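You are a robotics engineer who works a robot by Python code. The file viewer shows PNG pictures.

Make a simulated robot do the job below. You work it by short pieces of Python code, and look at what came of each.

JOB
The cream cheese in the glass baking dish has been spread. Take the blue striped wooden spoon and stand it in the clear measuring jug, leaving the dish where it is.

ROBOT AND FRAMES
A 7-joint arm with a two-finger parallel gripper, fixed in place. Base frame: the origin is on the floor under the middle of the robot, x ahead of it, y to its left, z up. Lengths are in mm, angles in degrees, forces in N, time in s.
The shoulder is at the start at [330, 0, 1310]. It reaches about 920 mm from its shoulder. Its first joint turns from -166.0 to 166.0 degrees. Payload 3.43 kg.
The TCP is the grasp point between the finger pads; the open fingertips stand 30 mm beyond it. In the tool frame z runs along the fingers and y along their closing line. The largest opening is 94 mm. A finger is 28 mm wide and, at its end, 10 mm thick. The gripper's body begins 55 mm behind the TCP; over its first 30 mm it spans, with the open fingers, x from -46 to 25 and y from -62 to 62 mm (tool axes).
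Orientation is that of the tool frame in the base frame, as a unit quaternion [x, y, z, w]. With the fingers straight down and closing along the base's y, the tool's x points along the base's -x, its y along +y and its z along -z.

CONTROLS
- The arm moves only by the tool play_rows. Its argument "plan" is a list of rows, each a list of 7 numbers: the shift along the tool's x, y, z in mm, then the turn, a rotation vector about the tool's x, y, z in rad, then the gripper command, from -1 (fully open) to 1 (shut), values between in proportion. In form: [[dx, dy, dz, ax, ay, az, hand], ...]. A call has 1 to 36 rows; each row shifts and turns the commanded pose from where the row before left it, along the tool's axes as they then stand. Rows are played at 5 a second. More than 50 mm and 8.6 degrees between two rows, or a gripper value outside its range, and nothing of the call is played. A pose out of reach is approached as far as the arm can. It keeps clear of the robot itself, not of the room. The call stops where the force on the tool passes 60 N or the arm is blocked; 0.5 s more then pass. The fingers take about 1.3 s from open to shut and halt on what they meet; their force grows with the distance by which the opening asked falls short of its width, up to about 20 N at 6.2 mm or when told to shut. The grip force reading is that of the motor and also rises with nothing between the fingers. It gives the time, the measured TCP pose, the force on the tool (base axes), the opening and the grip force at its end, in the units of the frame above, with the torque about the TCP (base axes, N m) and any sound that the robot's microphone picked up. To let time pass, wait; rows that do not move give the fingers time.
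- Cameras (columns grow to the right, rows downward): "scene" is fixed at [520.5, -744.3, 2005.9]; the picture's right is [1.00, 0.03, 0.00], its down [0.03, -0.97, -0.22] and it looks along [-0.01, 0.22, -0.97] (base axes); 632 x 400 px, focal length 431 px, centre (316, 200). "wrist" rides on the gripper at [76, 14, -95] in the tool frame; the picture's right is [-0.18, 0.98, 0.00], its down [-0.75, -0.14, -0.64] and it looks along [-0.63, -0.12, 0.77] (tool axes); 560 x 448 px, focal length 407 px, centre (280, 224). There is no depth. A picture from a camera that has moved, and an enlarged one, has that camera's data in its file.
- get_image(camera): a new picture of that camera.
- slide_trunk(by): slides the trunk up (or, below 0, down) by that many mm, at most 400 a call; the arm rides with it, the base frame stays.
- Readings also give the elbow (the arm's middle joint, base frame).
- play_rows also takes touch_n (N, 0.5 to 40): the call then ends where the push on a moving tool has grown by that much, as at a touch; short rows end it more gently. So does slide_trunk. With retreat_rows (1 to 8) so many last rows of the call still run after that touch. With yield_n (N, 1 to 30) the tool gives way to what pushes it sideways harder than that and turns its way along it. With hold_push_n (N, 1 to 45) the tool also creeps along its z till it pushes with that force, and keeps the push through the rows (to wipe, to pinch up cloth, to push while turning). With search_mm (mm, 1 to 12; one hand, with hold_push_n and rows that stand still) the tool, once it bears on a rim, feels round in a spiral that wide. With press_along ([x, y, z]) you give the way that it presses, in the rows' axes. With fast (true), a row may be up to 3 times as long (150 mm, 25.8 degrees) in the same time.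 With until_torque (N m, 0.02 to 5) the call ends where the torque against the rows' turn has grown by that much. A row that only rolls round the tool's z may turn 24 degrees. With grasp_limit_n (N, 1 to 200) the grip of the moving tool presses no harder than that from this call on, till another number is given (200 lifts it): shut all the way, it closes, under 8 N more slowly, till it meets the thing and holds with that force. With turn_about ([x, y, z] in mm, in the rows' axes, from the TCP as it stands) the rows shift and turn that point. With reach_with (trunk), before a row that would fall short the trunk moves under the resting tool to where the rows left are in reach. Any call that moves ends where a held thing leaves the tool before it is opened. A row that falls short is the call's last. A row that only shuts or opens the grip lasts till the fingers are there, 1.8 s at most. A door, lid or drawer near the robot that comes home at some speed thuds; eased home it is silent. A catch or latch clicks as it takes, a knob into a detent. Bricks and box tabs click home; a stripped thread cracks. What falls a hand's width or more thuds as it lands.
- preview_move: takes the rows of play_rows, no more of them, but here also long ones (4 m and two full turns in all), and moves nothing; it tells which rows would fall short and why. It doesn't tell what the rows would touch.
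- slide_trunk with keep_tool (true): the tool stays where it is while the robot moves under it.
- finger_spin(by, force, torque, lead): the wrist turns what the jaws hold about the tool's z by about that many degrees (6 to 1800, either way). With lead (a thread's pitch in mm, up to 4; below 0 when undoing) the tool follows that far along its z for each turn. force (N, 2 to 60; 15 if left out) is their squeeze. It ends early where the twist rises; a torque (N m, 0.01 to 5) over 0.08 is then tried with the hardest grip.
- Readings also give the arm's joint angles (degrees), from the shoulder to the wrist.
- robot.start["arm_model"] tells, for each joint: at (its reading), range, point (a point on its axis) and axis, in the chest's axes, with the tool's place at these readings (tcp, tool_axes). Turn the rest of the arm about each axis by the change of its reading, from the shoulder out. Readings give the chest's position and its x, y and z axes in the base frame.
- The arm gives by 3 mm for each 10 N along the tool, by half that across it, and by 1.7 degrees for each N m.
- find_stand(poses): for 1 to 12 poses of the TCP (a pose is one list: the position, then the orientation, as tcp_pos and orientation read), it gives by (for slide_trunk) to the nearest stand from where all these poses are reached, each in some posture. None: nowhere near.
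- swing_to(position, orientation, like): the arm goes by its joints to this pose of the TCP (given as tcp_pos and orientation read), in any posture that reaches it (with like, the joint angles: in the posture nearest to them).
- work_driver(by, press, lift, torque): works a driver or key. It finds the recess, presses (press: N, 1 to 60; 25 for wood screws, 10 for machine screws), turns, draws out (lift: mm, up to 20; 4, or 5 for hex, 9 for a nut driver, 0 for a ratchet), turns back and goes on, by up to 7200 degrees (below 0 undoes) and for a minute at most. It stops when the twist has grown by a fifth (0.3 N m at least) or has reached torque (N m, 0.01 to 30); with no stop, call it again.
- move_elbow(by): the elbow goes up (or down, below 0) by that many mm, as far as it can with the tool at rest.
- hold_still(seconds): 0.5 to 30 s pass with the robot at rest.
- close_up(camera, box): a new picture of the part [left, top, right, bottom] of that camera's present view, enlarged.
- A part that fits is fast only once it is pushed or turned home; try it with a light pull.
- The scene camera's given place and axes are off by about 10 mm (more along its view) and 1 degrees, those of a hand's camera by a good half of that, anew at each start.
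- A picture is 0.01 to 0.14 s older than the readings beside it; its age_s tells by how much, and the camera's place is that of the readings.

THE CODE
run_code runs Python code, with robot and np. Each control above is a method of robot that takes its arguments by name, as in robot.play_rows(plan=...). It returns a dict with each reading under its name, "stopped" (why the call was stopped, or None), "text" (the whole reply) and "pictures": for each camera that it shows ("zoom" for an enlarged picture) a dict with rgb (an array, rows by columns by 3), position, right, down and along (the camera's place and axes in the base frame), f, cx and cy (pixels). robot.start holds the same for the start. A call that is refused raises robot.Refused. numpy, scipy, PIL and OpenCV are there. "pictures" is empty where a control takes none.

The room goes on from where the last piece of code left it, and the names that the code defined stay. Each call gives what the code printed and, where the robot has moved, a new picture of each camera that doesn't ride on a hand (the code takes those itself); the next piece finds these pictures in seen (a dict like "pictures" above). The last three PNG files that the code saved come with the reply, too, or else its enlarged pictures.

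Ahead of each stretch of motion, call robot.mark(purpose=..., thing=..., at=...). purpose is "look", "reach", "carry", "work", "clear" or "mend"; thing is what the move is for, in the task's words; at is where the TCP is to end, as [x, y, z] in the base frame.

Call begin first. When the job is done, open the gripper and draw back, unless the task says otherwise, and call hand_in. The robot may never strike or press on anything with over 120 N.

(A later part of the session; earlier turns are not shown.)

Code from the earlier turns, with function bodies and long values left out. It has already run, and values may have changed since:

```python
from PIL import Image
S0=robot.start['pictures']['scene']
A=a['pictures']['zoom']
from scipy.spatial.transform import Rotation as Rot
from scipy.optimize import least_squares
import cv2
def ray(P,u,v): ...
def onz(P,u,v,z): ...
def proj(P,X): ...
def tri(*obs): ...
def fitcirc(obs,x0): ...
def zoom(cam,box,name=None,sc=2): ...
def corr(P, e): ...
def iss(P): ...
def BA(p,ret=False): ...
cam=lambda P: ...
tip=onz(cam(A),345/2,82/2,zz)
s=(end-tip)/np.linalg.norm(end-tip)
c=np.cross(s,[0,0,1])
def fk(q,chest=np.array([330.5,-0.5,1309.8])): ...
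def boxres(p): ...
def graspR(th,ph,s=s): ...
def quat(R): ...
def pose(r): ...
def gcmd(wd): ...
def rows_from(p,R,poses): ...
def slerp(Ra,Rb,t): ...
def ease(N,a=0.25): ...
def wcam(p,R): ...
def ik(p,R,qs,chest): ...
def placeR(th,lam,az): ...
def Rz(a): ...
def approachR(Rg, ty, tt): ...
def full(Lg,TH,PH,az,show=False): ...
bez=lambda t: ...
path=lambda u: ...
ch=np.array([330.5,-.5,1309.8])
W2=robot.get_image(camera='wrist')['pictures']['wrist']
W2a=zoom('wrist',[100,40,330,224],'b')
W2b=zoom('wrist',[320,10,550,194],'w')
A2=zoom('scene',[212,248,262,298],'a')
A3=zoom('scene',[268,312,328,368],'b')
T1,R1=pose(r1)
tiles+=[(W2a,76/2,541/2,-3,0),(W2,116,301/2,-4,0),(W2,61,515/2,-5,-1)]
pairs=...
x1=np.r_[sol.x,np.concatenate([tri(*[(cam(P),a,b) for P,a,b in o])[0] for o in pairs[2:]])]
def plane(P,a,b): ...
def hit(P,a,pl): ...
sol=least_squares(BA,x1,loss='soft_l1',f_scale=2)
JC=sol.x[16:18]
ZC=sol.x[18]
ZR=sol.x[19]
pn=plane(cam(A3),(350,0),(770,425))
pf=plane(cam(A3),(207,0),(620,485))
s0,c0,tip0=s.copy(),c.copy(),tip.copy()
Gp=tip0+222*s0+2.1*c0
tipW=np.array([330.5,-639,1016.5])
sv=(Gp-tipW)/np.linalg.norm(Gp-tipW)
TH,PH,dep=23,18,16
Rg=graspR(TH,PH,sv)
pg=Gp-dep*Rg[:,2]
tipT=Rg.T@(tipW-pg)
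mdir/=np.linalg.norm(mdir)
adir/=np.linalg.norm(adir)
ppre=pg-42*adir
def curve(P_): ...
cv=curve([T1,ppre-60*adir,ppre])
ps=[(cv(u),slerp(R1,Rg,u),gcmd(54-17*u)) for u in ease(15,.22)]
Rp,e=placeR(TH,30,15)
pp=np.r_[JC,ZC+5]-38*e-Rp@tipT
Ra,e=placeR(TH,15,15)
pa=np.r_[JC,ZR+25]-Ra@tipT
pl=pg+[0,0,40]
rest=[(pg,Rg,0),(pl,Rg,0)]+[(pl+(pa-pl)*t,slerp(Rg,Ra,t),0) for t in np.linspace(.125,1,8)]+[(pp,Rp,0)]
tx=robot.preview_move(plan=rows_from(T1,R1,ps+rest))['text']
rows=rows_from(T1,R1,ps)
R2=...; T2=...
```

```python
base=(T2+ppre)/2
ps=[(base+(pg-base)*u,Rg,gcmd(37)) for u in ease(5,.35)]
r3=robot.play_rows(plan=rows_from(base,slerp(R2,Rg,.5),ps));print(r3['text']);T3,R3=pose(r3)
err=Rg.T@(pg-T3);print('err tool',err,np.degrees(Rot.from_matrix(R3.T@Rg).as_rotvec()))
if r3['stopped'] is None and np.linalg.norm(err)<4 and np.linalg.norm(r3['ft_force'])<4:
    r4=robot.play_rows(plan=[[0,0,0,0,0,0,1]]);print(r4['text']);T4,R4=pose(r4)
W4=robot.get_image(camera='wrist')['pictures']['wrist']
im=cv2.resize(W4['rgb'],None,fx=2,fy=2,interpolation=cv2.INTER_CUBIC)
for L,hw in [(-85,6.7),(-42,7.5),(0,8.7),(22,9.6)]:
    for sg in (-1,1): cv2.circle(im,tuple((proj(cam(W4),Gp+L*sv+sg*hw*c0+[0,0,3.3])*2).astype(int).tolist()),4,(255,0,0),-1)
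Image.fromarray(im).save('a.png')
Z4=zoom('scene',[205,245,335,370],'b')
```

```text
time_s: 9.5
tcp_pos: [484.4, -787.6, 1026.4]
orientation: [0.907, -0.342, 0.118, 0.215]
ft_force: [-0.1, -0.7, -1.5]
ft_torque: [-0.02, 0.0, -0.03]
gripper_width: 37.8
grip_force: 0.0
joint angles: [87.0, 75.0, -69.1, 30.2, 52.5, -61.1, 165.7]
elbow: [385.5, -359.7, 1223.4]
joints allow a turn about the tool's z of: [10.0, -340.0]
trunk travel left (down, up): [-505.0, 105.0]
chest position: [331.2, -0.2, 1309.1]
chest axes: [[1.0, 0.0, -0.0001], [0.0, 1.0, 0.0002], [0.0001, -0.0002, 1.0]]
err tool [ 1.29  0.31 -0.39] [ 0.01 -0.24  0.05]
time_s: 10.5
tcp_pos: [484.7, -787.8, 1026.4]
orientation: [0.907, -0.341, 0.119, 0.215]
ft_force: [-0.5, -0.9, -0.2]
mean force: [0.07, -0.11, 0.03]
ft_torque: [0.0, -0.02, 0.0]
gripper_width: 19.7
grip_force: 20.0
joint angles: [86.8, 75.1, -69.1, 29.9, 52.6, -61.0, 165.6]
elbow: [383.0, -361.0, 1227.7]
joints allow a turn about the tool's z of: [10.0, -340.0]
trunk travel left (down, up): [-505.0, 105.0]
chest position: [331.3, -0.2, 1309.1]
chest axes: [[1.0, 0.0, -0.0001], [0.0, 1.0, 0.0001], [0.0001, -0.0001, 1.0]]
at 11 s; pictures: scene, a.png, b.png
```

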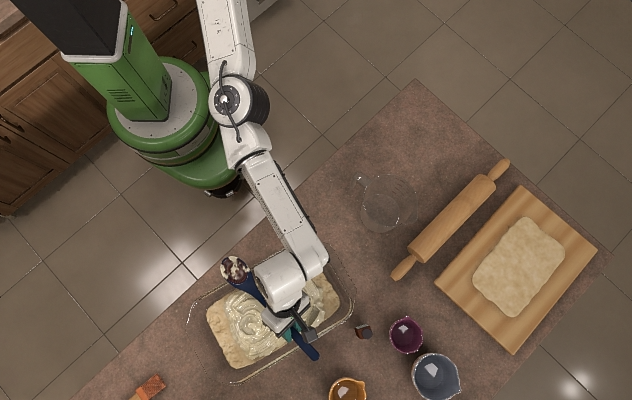

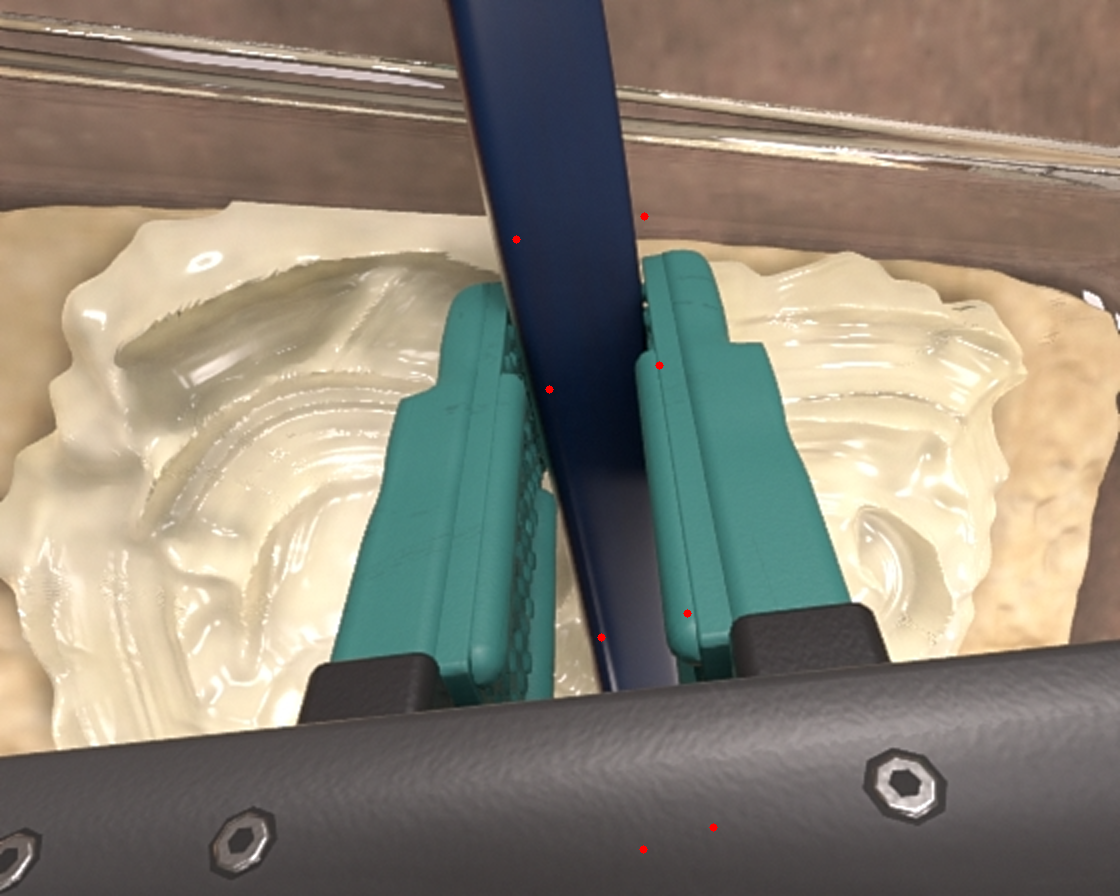

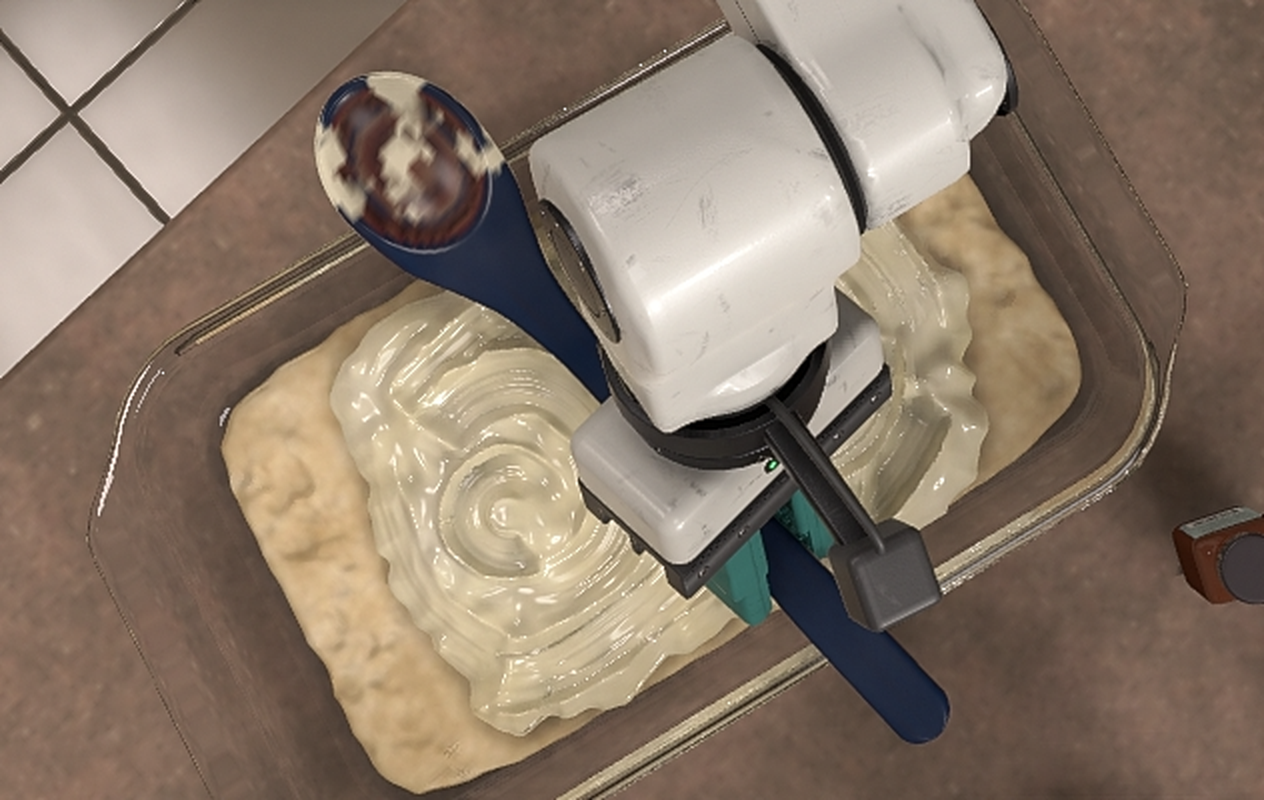

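```python
tipT=R4.T@(tipW-T4)
endW=onz(cam(Z4),939/2,735/2,1015);endT=R4.T@(endW-[0,0,3]-T4)
AZ=15
Rp,e=placeR(TH,30,AZ);pp=np.r_[JC,ZC+5]-38*e-Rp@tipT
robot.mark(purpose='carry',thing='blue striped wooden spoon',at=pp.round().tolist())
ps=[(T4+np.array([3,3,45])*u,R4,1) for u in ease(4,.4)]
r5=robot.play_rows(plan=rows_from(T4,R4,ps));print(r5['text']);T5,R5=pose(r5)
def over(P,T,R,name,extra=()):
    im=cv2.resize(P['rgb'],None,fx=2,fy=2,interpolation=cv2.INTER_CUBIC)
    for X in [T+R@tipT,T+R@endT]: cv2.circle(im,tuple((proj(cam(P),X)*2).astype(int).tolist()),4,(255,0,0),-1)
    for X in extra: cv2.circle(im,tuple((proj(cam(P),X)*2).astype(int).tolist()),2,(0,255,0),-1)
    Image.fromarray(im).save(name+'.png')
Z5=zoom('scene',[200,235,345,380]);over(Z5,T5,R5,'b')
W5=robot.get_image(camera='wrist')['pictures']['wrist'];over(W5,T5,R5,'a')
print(tipT,endT)
```

```text
time_s: 11.9
tcp_pos: [487.4, -784.1, 1072.3]
orientation: [0.907, -0.341, 0.119, 0.215]
ft_force: [1.1, 0.1, -1.0]
ft_torque: [-0.04, -0.03, -0.01]
gripper_width: 19.7
grip_force: 19.4
joint angles: [90.5, 75.9, -66.2, 39.7, 49.3, -68.3, 168.8]
elbow: [360.8, -364.6, 1236.8]
joints allow a turn about the tool's z of: [10.0, -350.0]
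trunk travel left (down, up): [-505.0, 105.0]
chest position: [331.3, -0.3, 1309.1]
chest axes: [[1.0, 0.0, -0.0001], [0.0, 1.0, 0.0002], [0.0001, -0.0002, 1.0]]
[-202.02   -0.12  -72.14] [78.26 -0.8  48.39]
at 12 s; pictures: scene, b.png, a.png
```

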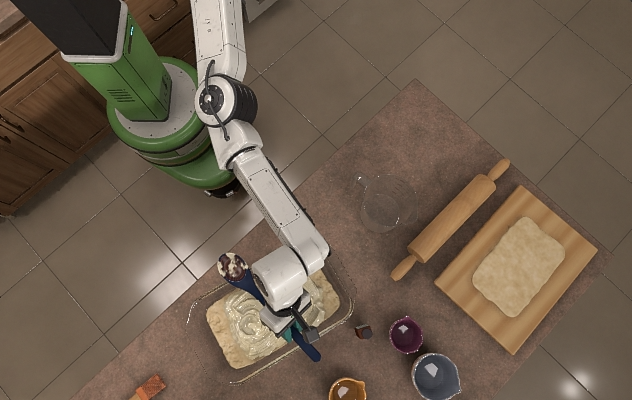

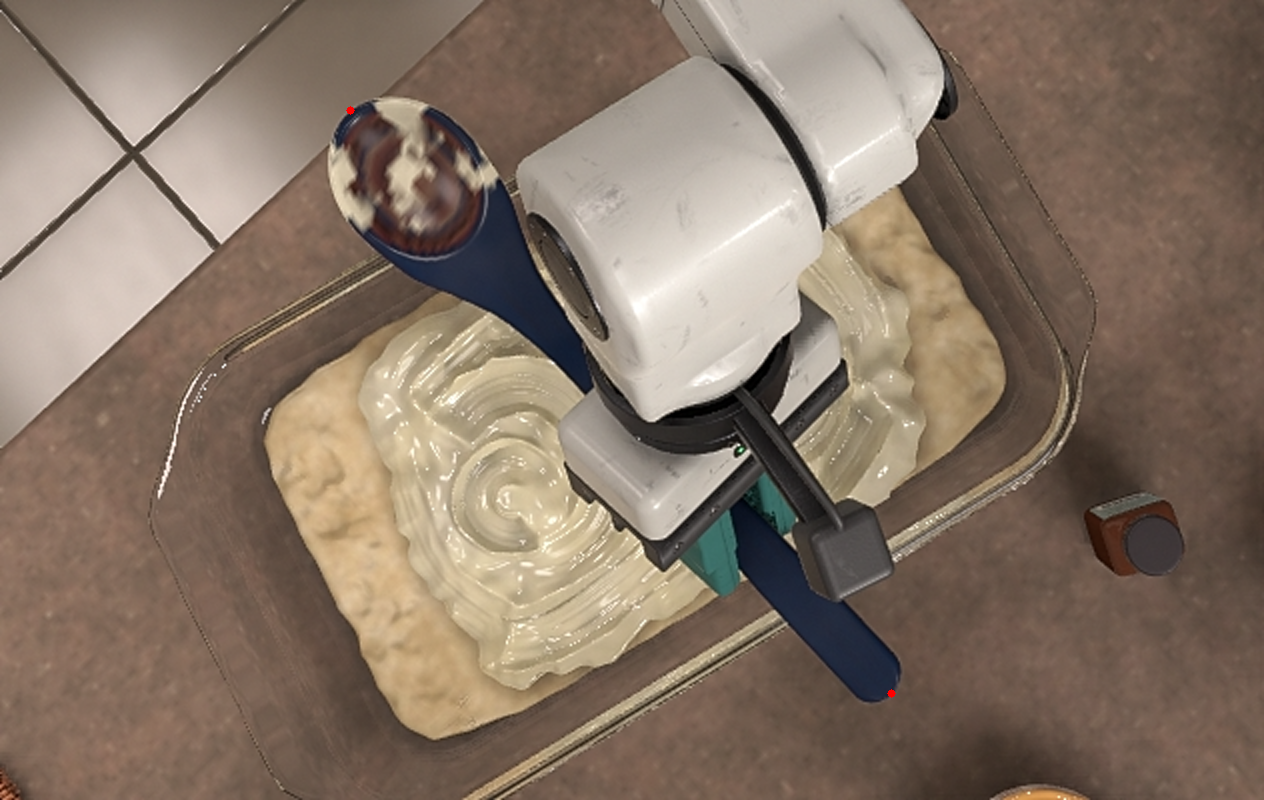

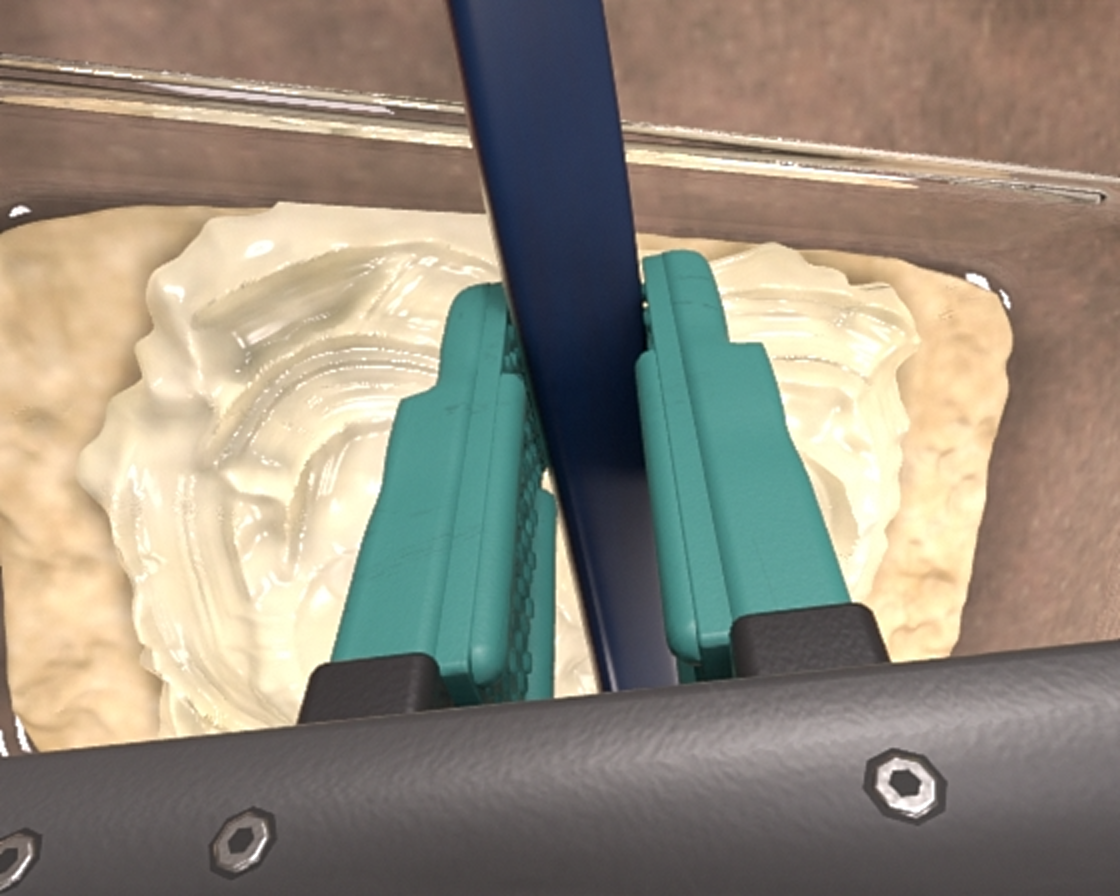

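```python
sT=(endT-tipT)/np.linalg.norm(endT-tipT);cT=R4.T@c0;cT-=sT*(cT@sT);cT/=np.linalg.norm(cT);nT=np.cross(cT,sT)
prof=np.array([(0,2),(2,8),(5,12),(10,16.5),(20,22),(30,25.5),(45,27),(60,26),(75,21),(90,14.3),(105,9.8),(120,7.5),(150,6.5),(180,7.3),(222,8.7),(305,9.7)])
SP=np.array([tipT+L*sT+a*np.interp(L,*prof.T)*cT+b*nT for L in np.r_[0,2,np.arange(5,306,3)] for a in(-1,1) for b in(-4.5,3.5)])
HB=np.array([[-46,y,z] for y in(-16,16) for z in(-58,-102)]+[[-25,y,-55] for y in(-62,62)]+[[-14,y,z] for y in(-35,35) for z in(30,-50)]+[[-42,0,-135]])
def injug(T,R):
    X=T+SP@R.T;k=X[:,2]<ZR+1
    if not k.any(): return 99,99
    cl=np.interp(X[:,2],[ZC+3,ZR],[46.5,56])-np.linalg.norm(X[:,:2]-JC,axis=1)
    lo=k&(X[:,2]<ZR-70);hi=k&~lo
    return (cl[lo].min().round(1) if lo.any() else 99),cl[hi].min().round(1)
for d in (32,35,38):
    for lam in (27,28,29,30,31):
        Rp,e=placeR(23.3,lam,AZ);pp=np.r_[JC,ZC+5]-d*e-Rp@tipT
        print(d,lam,injug(pp,Rp),'hand over rim',((pp+HB@Rp.T)[:,2].min()-ZR).round(1))
Rp,e=placeR(23.3,29,AZ);pp=np.r_[JC,ZC+5]-35*e-Rp@tipT
pa=np.r_[JC,ZR+25]-18*e-Rp@tipT
cv=curve([T5,T5+[20,30,150],pa+[-70,-60,55],pa])
ps=[(cv(u),slerp(R5,Rp,u),1) for u in ease(20,.25)]
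q=np.array(r5['joint angles'])
for p,R,_ in ps:
    X=p+SP@R.T;q,er=ik(p,R,q,ch)
    print(p.round(),'tip',(p+R@tipT).round(),'low',X[:,2].min().round(),'r jug',np.linalg.norm(X[:,:2]-JC,axis=1).min().round(),q.round())
rest=[(pp,Rp,1),(pp-70*Rp[:,2]+[0,0,20],Rp,0),(pp-140*Rp[:,2]+[0,0,90],Rp,0)]
print(robot.preview_move(plan=rows_from(T5,R5,ps+rest))['text'])
```

```text
32 27 (np.float64(9.7), np.float64(9.1)) hand over rim 14.2
32 28 (np.float64(9.8), np.float64(6.5)) hand over rim 13.7
32 29 (np.float64(9.9), np.float64(2.7)) hand over rim 13.2
32 30 (np.float64(10.1), np.float64(-1.2)) hand over rim 12.7
32 31 (np.float64(10.2), np.float64(-3.7)) hand over rim 12.1
35 27 (np.float64(6.8), np.float64(12.0)) hand over rim 14.2
35 28 (np.float64(6.9), np.float64(9.5)) hand over rim 13.7
35 29 (np.float64(7.0), np.float64(5.7)) hand over rim 13.2
35 30 (np.float64(7.2), np.float64(1.8)) hand over rim 12.7
35 31 (np.float64(7.3), np.float64(-0.7)) hand over rim 12.1
38 27 (np.float64(3.9), np.float64(15.0)) hand over rim 14.2
38 28 (np.float64(4.0), np.float64(12.5)) hand over rim 13.7
38 29 (np.float64(4.1), np.float64(8.7)) hand over rim 13.2
38 30 (np.float64(4.3), np.float64(4.8)) hand over rim 12.7
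38 31 (np.float64(4.4), np.float64(2.3)) hand over rim 12.1
[ 488. -783. 1076.] tip [ 333. -636. 1064.] low 1057.0 r jug 335.0 [ 91.  76. -66.  41.  49. -69. 169.]
[ 490. -781. 1085.] tip [ 331. -637. 1071.] low 1066.0 r jug 333.0 [ 93.  76. -65.  44.  50. -70. 168.]
[ 493. -776. 1101.] tip [ 331. -638. 1080.] low 1075.0 r jug 327.0 [ 95.  76. -63.  49.  52. -71. 167.]
[ 500. -768. 1123.] tip [ 332. -638. 1092.] low 1087.0 r jug 315.0 [ 97.  75. -61.  54.  54. -73. 166.]
[ 511. -755. 1148.] tip [ 338. -637. 1106.] low 1101.0 r jug 297.0 [ 99.  75. -59.  60.  57. -75. 165.]
[ 526. -739. 1175.] tip [ 348. -634. 1119.] low 1113.0 r jug 273.0 [101.  75. -56.  65.  61. -77. 164.]
[ 542. -722. 1199.] tip [ 362. -629. 1129.] low 1123.0 r jug 247.0 [101.  74. -53.  70.  65. -78. 163.]
[ 560. -703. 1221.] tip [ 379. -624. 1137.] low 1132.0 r jug 219.0 [102.  74. -51.  74.  69. -78. 163.]
[ 578. -684. 1242.] tip [ 399. -617. 1144.] low 1138.0 r jug 190.0 [102.  73. -48.  77.  72. -79. 162.]
[ 598. -663. 1261.] tip [ 423. -610. 1149.] low 1144.0 r jug 161.0 [101.  72. -46.  80.  76. -78. 162.]
[ 618. -642. 1278.] tip [ 449. -602. 1152.] low 1148.0 r jug 131.0 [101.  71. -44.  82.  79. -78. 161.]
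[ 640. -620. 1293.] tip [ 478. -592. 1155.] low 1150.0 r jug 103.0 [ 99.  70. -42.  85.  83. -77. 160.]
[ 662. -598. 1306.] tip [ 510. -581. 1155.] low 1152.0 r jug 76.0 [ 98.  69. -40.  86.  86. -75. 159.]
[ 685. -575. 1317.] tip [ 544. -569. 1155.] low 1151.0 r jug 50.0 [ 96.  68. -38.  88.  89. -74. 158.]
[ 709. -552. 1324.] tip [ 581. -556. 1152.] low 1149.0 r jug 28.0 [ 94.  66. -37.  89.  91. -72. 156.]
[ 731. -531. 1327.] tip [ 616. -543. 1146.] low 1143.0 r jug 11.0 [ 92.  64. -36.  90.  94. -70. 153.]
[ 748. -515. 1325.] tip [ 644. -532. 1138.] low 1136.0 r jug 1.0 [ 90.  63. -35.  90.  96. -69. 150.]
[ 760. -504. 1321.] tip [ 665. -525. 1130.] low 1128.0 r jug 11.0 [ 88.  62. -35.  90.  97. -68. 148.]
[ 767. -497. 1317.] tip [ 677. -520. 1124.] low 1122.0 r jug 16.0 [ 87.  61. -34.  90.  98. -67. 146.]
[ 769. -495. 1315.] tip [ 681. -519. 1122.] low 1119.0 r jug 13.0 [ 87.  61. -34.  90.  98. -67. 146.]
every row is in reach
at 12 s; pictures: scene
```

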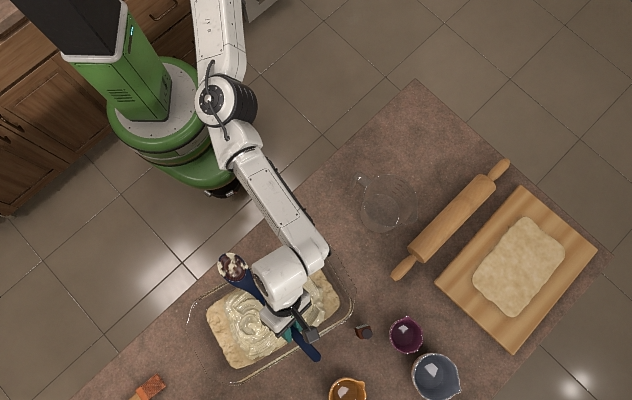

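```python
robot.mark(purpose='carry',thing='blue striped wooden spoon',at=pp.round().tolist())
r6=robot.play_rows(plan=rows_from(T5,R5,ps));print(r6['text']);T6,R6=pose(r6);print(pa,np.degrees(Rot.from_matrix(R6.T@Rp).as_rotvec()))
ang=np.radians(np.arange(0,360,10))
JR=[np.r_[JC+sol.x[21]*np.array([np.cos(a),np.sin(a)]),ZR] for a in ang]+[np.r_[JC+sol.x[20]*np.array([np.cos(a),np.sin(a)]),ZC+3] for a in ang]
Z6=zoom('scene',[300,105,520,245]);over(Z6,T6,R6,'b',JR)
W6=robot.get_image(camera='wrist')['pictures']['wrist'];over(W6,T6,R6,'a',JR)
q=np.array(r6['joint angles']);q,er=ik(pp,Rp,q,ch);print(q,fk(q,ch)[2])
```

```text
time_s: 16.3
tcp_pos: [772.4, -500.9, 1314.9]
orientation: [0.737, 0.093, 0.664, -0.089]
ft_force: [0.6, 0.1, -0.2]
ft_torque: [0.03, -0.01, -0.04]
gripper_width: 19.7
grip_force: 19.9
joint angles: [86.7, 61.5, -34.3, 87.9, 98.8, -67.0, 145.2]
elbow: [371.5, -337.4, 1159.3]
joints allow a turn about the tool's z of: [30.0, -310.0]
trunk travel left (down, up): [-505.0, 105.0]
chest position: [331.1, -1.4, 1309.3]
chest axes: [[1.0, 0.0, -0.0002], [0.0, 1.0, 0.0002], [0.0002, -0.0002, 1.0]]
[ 769.33 -495.46 1315.44] [ 0.17  0.21 -0.46]
[ 89.58  46.31 -36.62  85.64  98.72 -68.38 127.47] [[ 330.4    -0.4  1410.  ]
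 [ 330.4    -0.41 1310.  ]
 [ 331.02  -80.9  1233.13]
 [ 354.89 -289.37 1075.56]
 [ 416.55 -378.4  1103.49]
 [ 555.87 -552.65 1170.15]
 [ 623.15 -534.61 1163.2 ]]
at 16 s; pictures: scene, b.png, a.png
```

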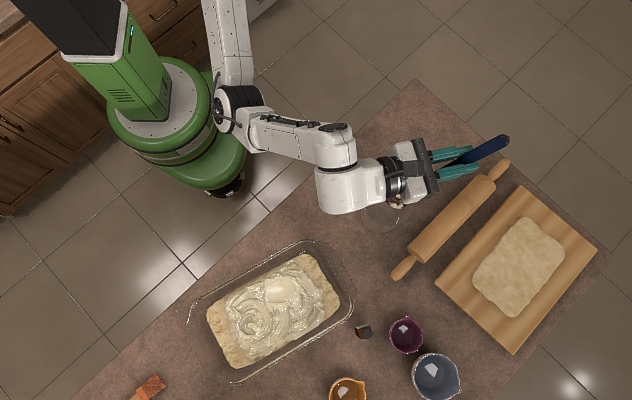

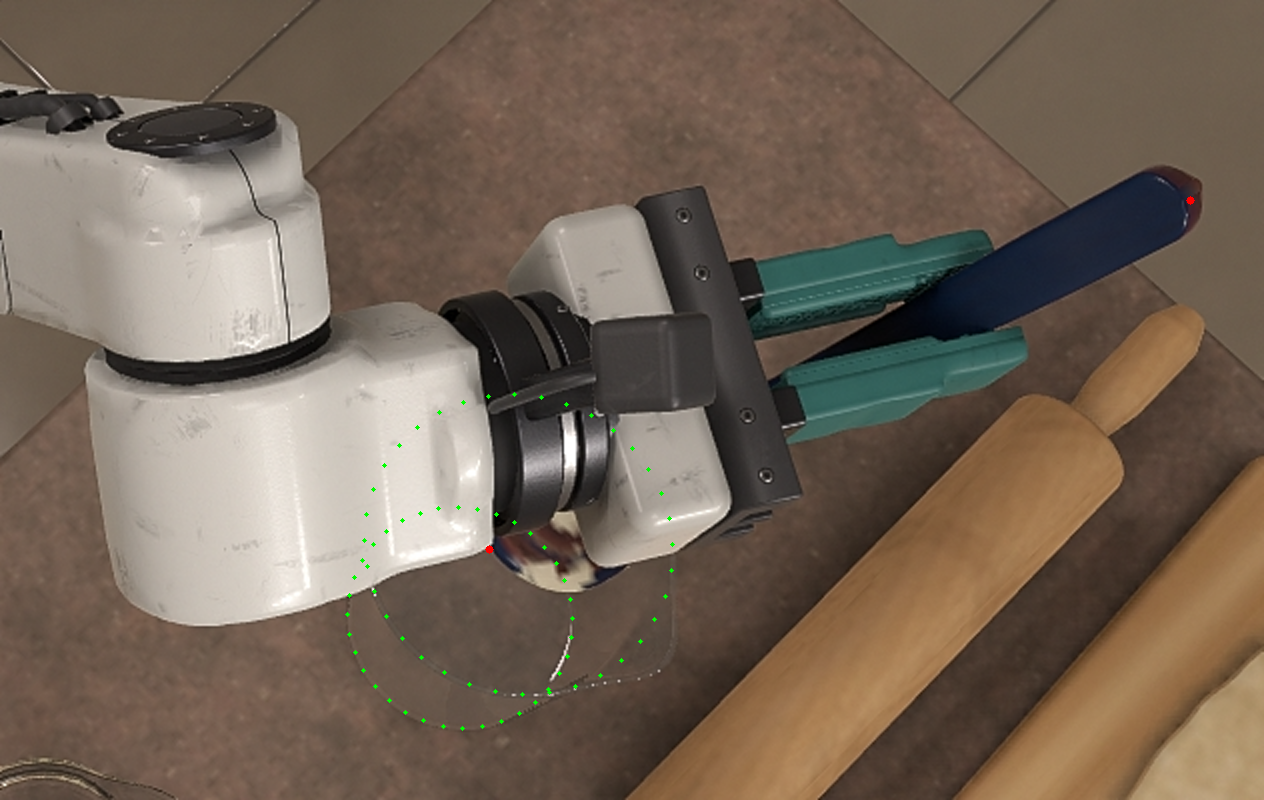

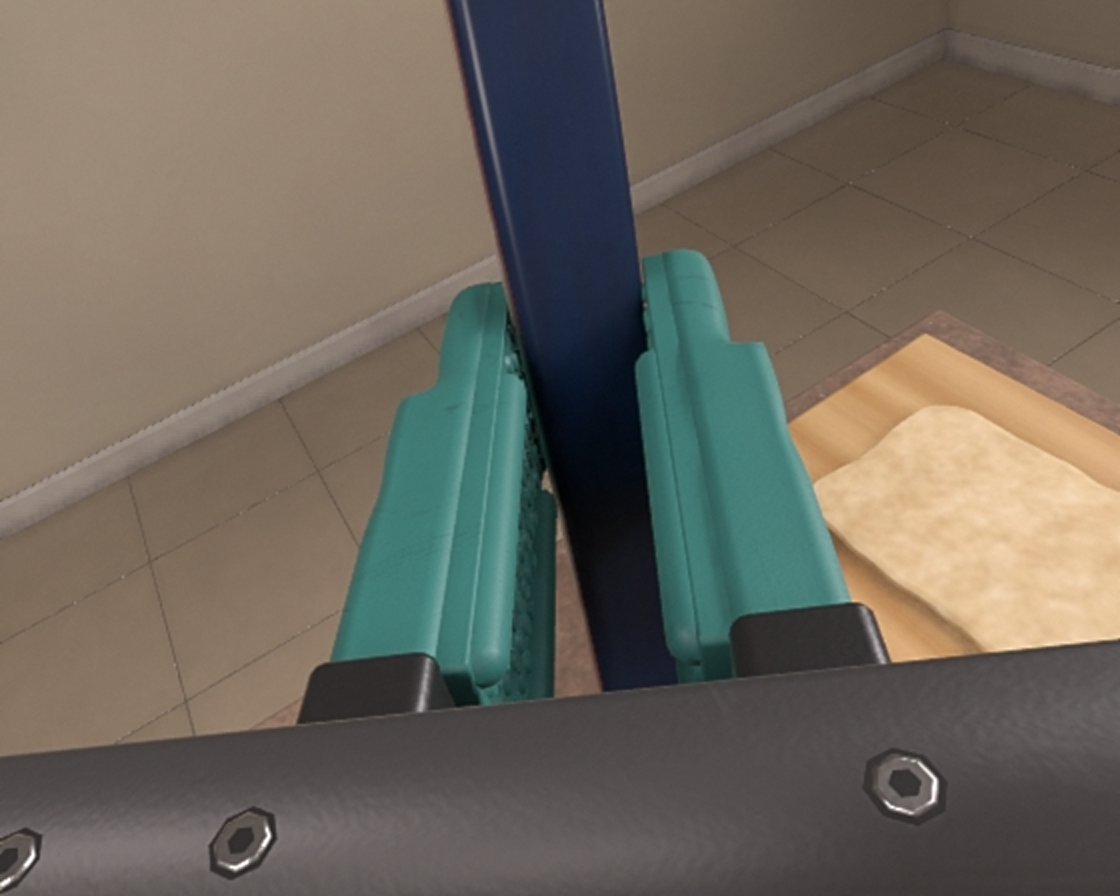

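```python
pb=pp+[0,0,9]
ps=[(T6+(pb-T6)*u,slerp(R6,Rp,u),1) for u in ease(11,.3)]
r7=robot.play_rows(plan=rows_from(T6,R6,ps));print(r7['text']);T7,R7=pose(r7);print(pb,np.degrees(Rot.from_matrix(R7.T@Rp).as_rotvec()),T7+R7@tipT,injug(T7,R7))
if r7['stopped'] is None and np.linalg.norm(r7['ft_force'])<3.5:
    goal=np.r_[JC,ZC+2]-35*e-R7@tipT
    N=int(np.ceil(np.linalg.norm(goal-T7)/1.6))
    r8=robot.play_rows(plan=rows_from(T7,R7,[(T7+(goal-T7)*(k+1)/N,R7,1) for k in range(N)]),touch_n=2.0);print(r8['text'])
else: r8=r7
T8,R8=pose(r8);print(T8+R8@tipT,injug(T8,R8),((T8+HB@R8.T)[:,2].min()-ZR))
Z8=zoom('scene',[320,135,480,245]);over(Z8,T8,R8,'b',JR)
W8=robot.get_image(camera='wrist')['pictures']['wrist'];over(W8,T8,R8,'a',JR)
```

```text
time_s: 18.8
tcp_pos: [751.0, -498.3, 1157.1]
orientation: [0.737, 0.095, 0.663, -0.086]
ft_force: [0.3, -0.6, -0.7]
ft_torque: [0.0, -0.01, -0.02]
gripper_width: 19.7
grip_force: 19.7
joint angles: [90.1, 46.8, -37.1, 86.9, 98.4, -68.1, 129.2]
elbow: [350.6, -290.9, 1078.8]
joints allow a turn about the tool's z of: [40.0, -300.0]
trunk travel left (down, up): [-505.0, 105.0]
chest position: [330.2, -0.1, 1309.8]
chest axes: [[1.0, 0.0, -0.0002], [0.0, 1.0, 0.0001], [0.0002, -0.0001, 1.0]]
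[ 752.91 -499.86 1158.81] [ 0.26  0.35 -0.07] [ 660.97 -521.69  963.8 ] (np.float64(4.4), np.float64(12.1))
time_s: 21.2
tcp_pos: [757.7, -500.5, 1147.6]
orientation: [0.737, 0.096, 0.663, -0.087]
ft_force: [1.2, 0.4, -1.3]
ft_torque: [-0.04, 0.01, 0.01]
gripper_width: 19.7
grip_force: 19.5
joint angles: [89.2, 46.7, -36.9, 85.0, 98.5, -67.9, 127.4]
elbow: [356.4, -291.0, 1075.8]
joints allow a turn about the tool's z of: [70.0, -300.0]
trunk travel left (down, up): [-505.0, 105.0]
chest position: [330.2, -0.2, 1309.8]
chest axes: [[1.0, 0.0, -0.0002], [0.0, 1.0, 0.0001], [0.0002, -0.0001, 1.0]]
stopped in row 8: the force on the tool changed by as much as was asked; the commanded pose now lies on the row's line, as far along as the tool got
[ 667.74 -524.11  954.3 ] (np.float64(10.6), np.float64(-0.1)) 11.371588184415486
at 21 s; pictures: scene, b.png, a.png
```

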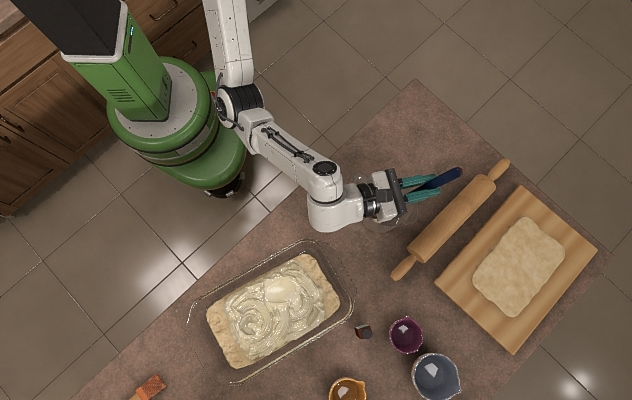

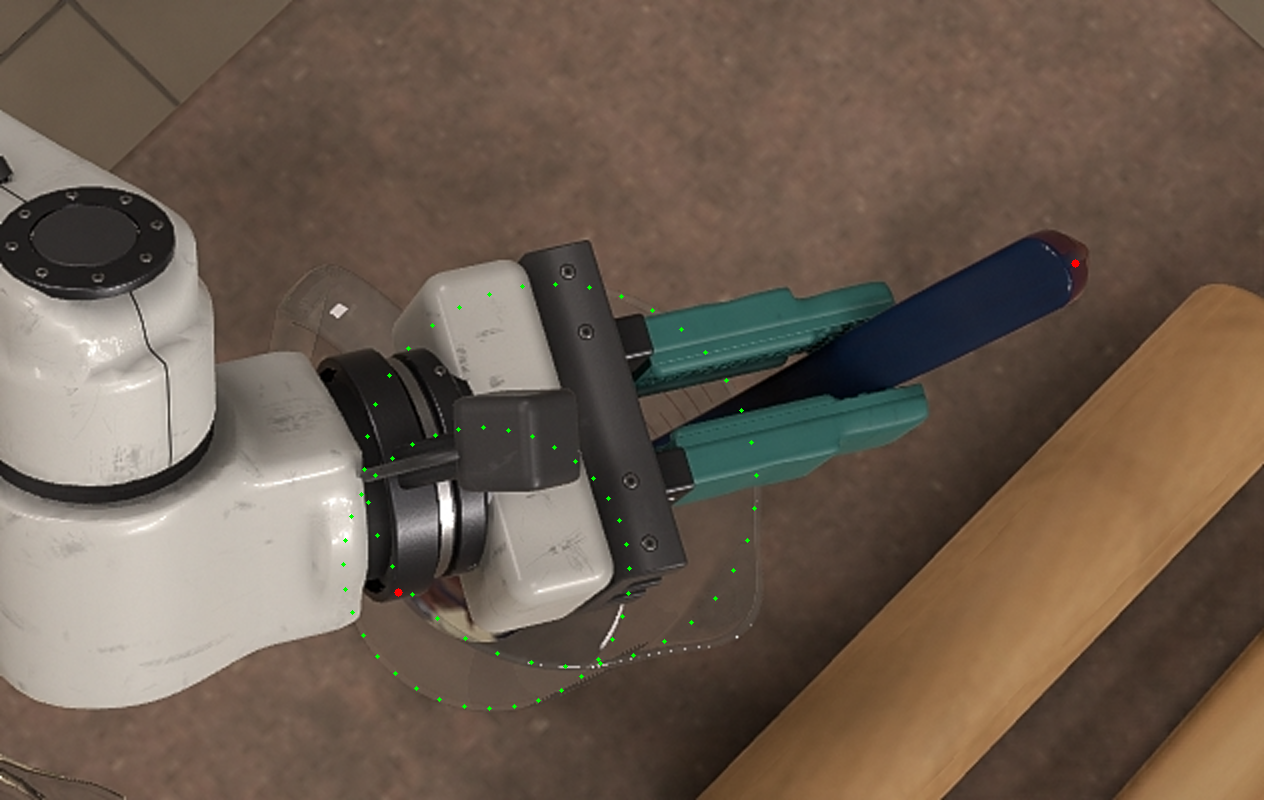

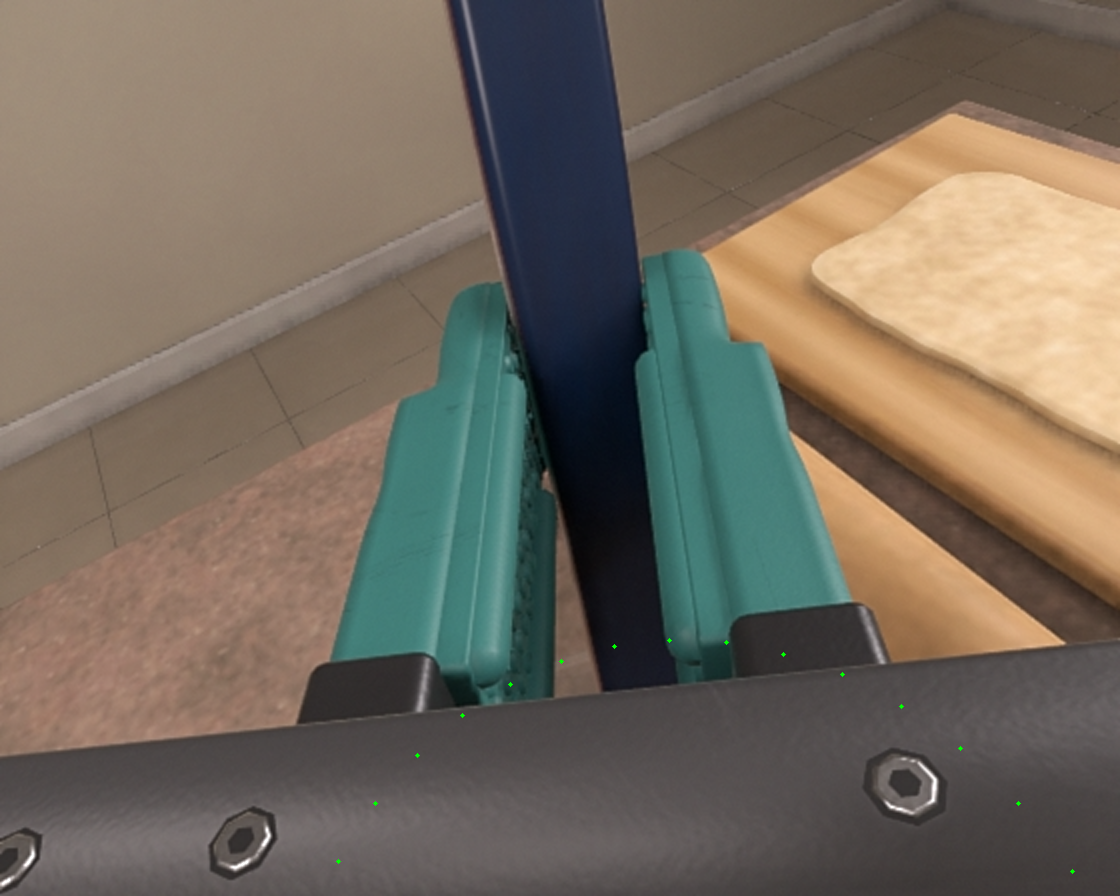

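```python
pe=T8-175*e+[0,0,95]
cv=curve([T8,T8-60*e+[0,0,22],pe])
ps=[(T8,R8,gcmd(60)),(T8,R8,gcmd(60))]+[(cv(u),R8,gcmd(60+34*min(1,u*1.5))) for u in ease(10,.3)]
rows=rows_from(T8,R8,ps)
for k in (0,1): rows[k][:6]=[0]*6
tx=robot.preview_move(plan=rows)['text'];print(tx)
if tx.startswith('every'):
    robot.mark(purpose='clear',thing='blue striped wooden spoon',at=pe.round().tolist())
    r9=robot.play_rows(plan=rows);print(r9['text'])
    Z9=zoom('scene',[320,135,480,245]);over(Z9,T8,R8,'b',JR)
    W9=robot.get_image(camera='wrist')['pictures']['wrist'];over(W9,T8,R8,'a',JR)
```

```text
every row is in reach
time_s: 24.8
tcp_pos: [585.5, -544.6, 1241.7]
orientation: [0.734, 0.099, 0.666, -0.085]
ft_force: [-0.5, -0.7, -0.1]
ft_torque: [0.03, -0.04, 0.02]
gripper_width: 92.6
grip_force: 0.1
joint angles: [103.4, 52.5, -29.2, 88.2, 108.6, -84.4, 133.1]
elbow: [275.1, -310.6, 1112.8]
joints allow a turn about the tool's z of: [40.0, -300.0]
trunk travel left (down, up): [-505.0, 105.0]
chest position: [329.7, -0.1, 1310.3]
chest axes: [[1.0, 0.0, -0.0001], [0.0, 1.0, 0.0001], [0.0001, -0.0001, 1.0]]
at 25 s; pictures: scene, b.png, a.png
```

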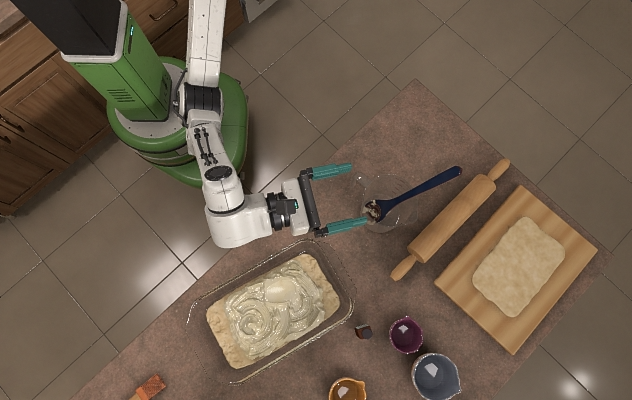

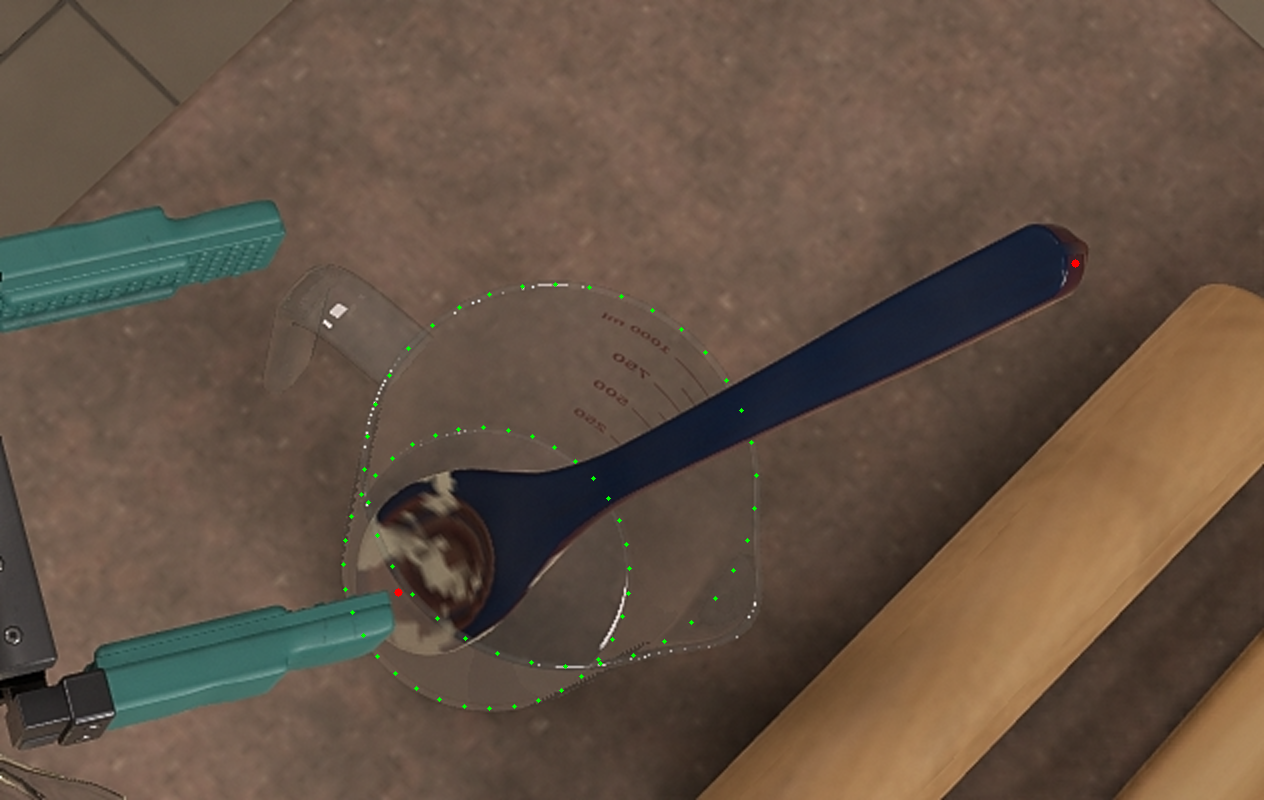

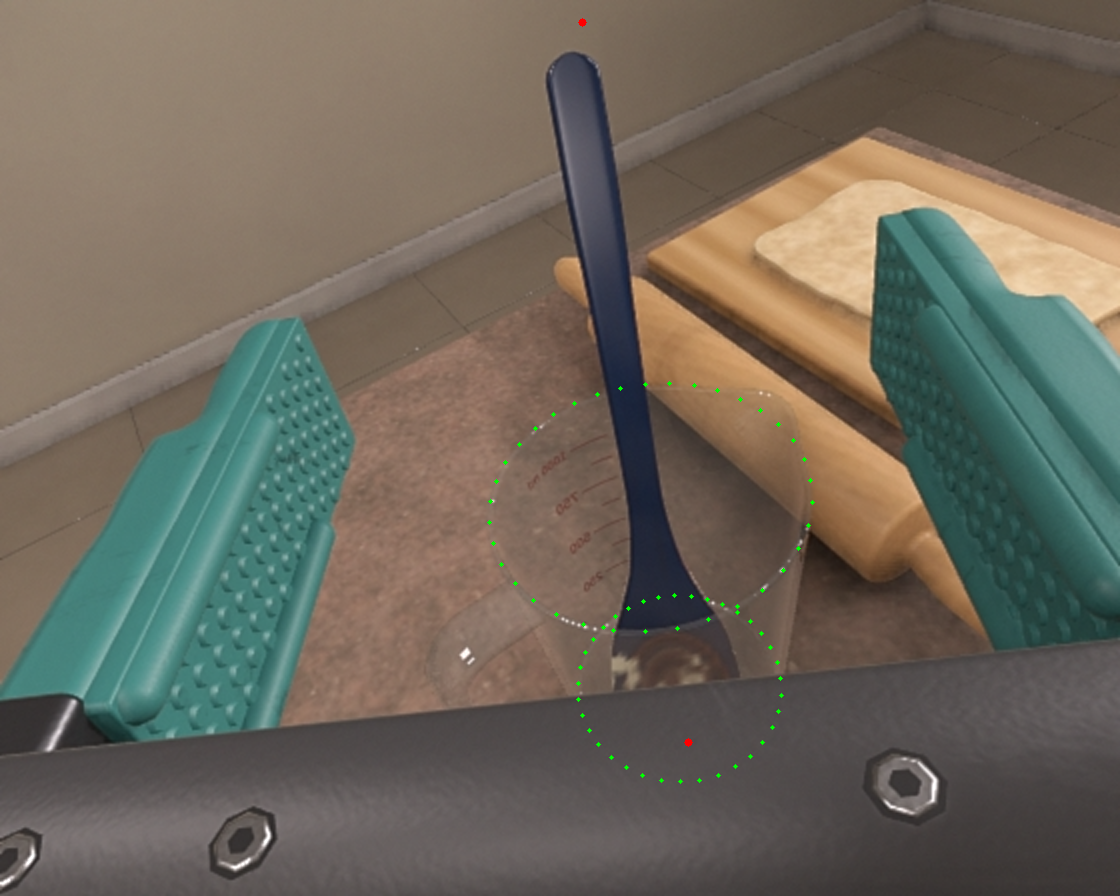

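```python
Z10=zoom('scene',[320,135,480,245]);A10=zoom('scene',[205,245,335,370]);S10=robot.get_image(camera='scene')['pictures']['scene']
def blue(P):
    im=P['rgb'].astype(int);m=(im[...,2]>im[...,0]+15)&(im[...,2]>im[...,1]+10);return np.array(np.nonzero(m)).mean(1),m.sum()
print(blue(Z9),blue(Z10))
Image.fromarray(((S10['rgb'].astype(int)+S0['rgb'])//2).astype('uint8')).resize((1264,800),Image.LANCZOS).save('a.png')
Image.fromarray(np.vstack([A['rgb'],A10['rgb']])).save('b.png')
```

```text
(array([189.33, 402.6 ]), np.int64(8734)) (array([189.65, 401.95]), np.int64(8772))
at 25 s; pictures: a.png, b.png
```

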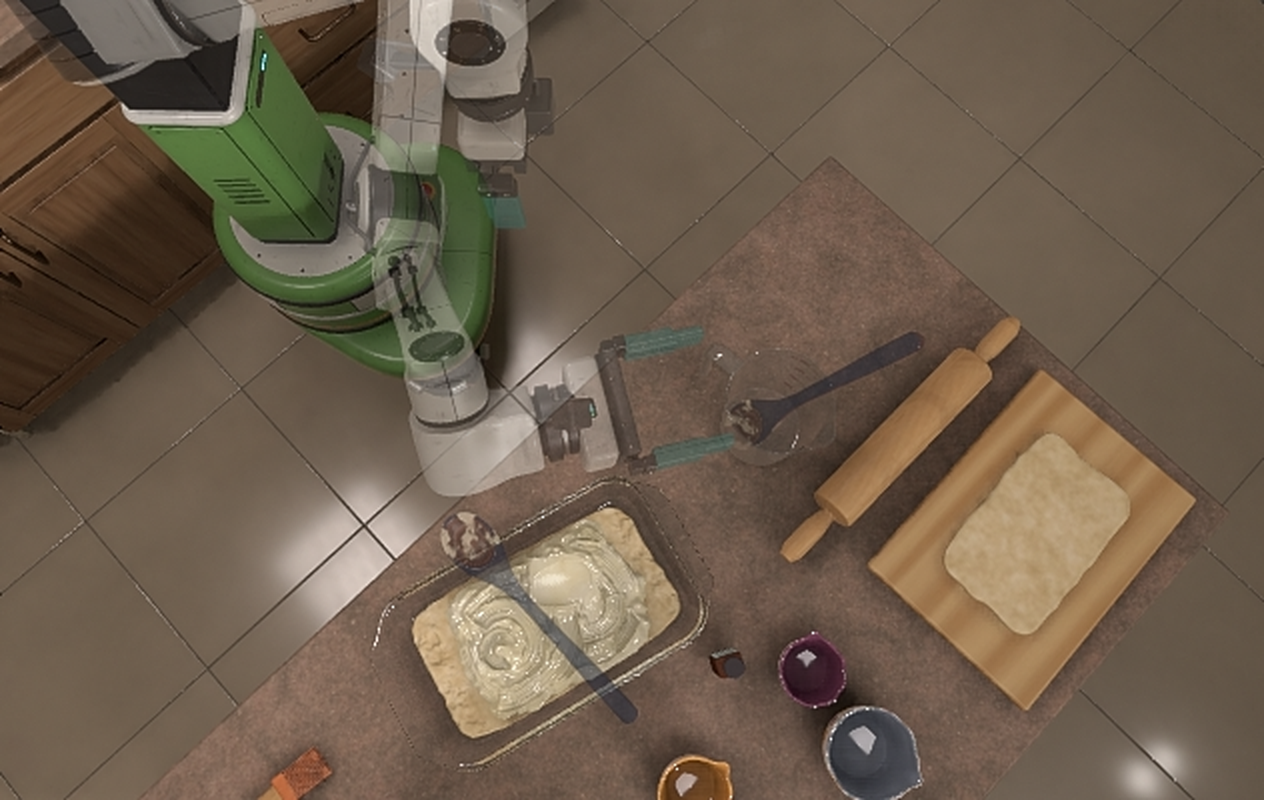

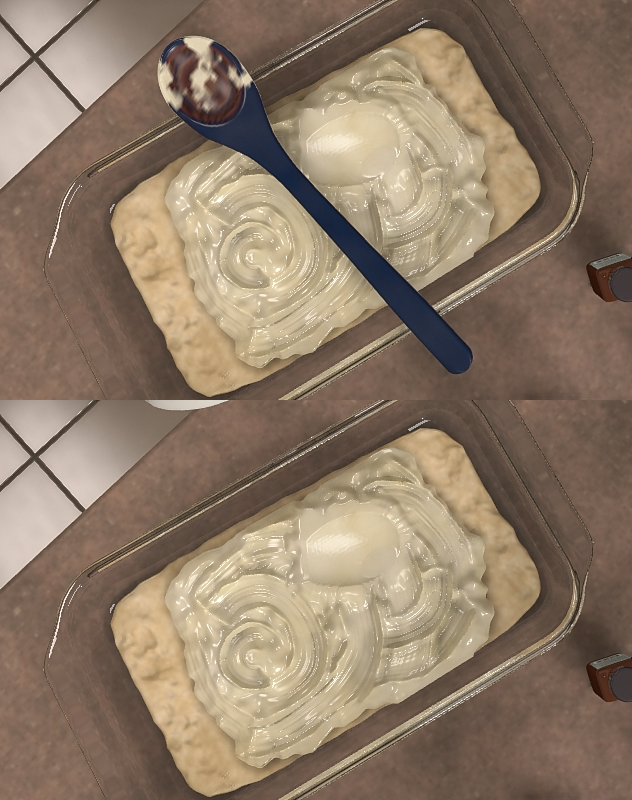

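Request:
hand_in()

```text
Handed in.
```

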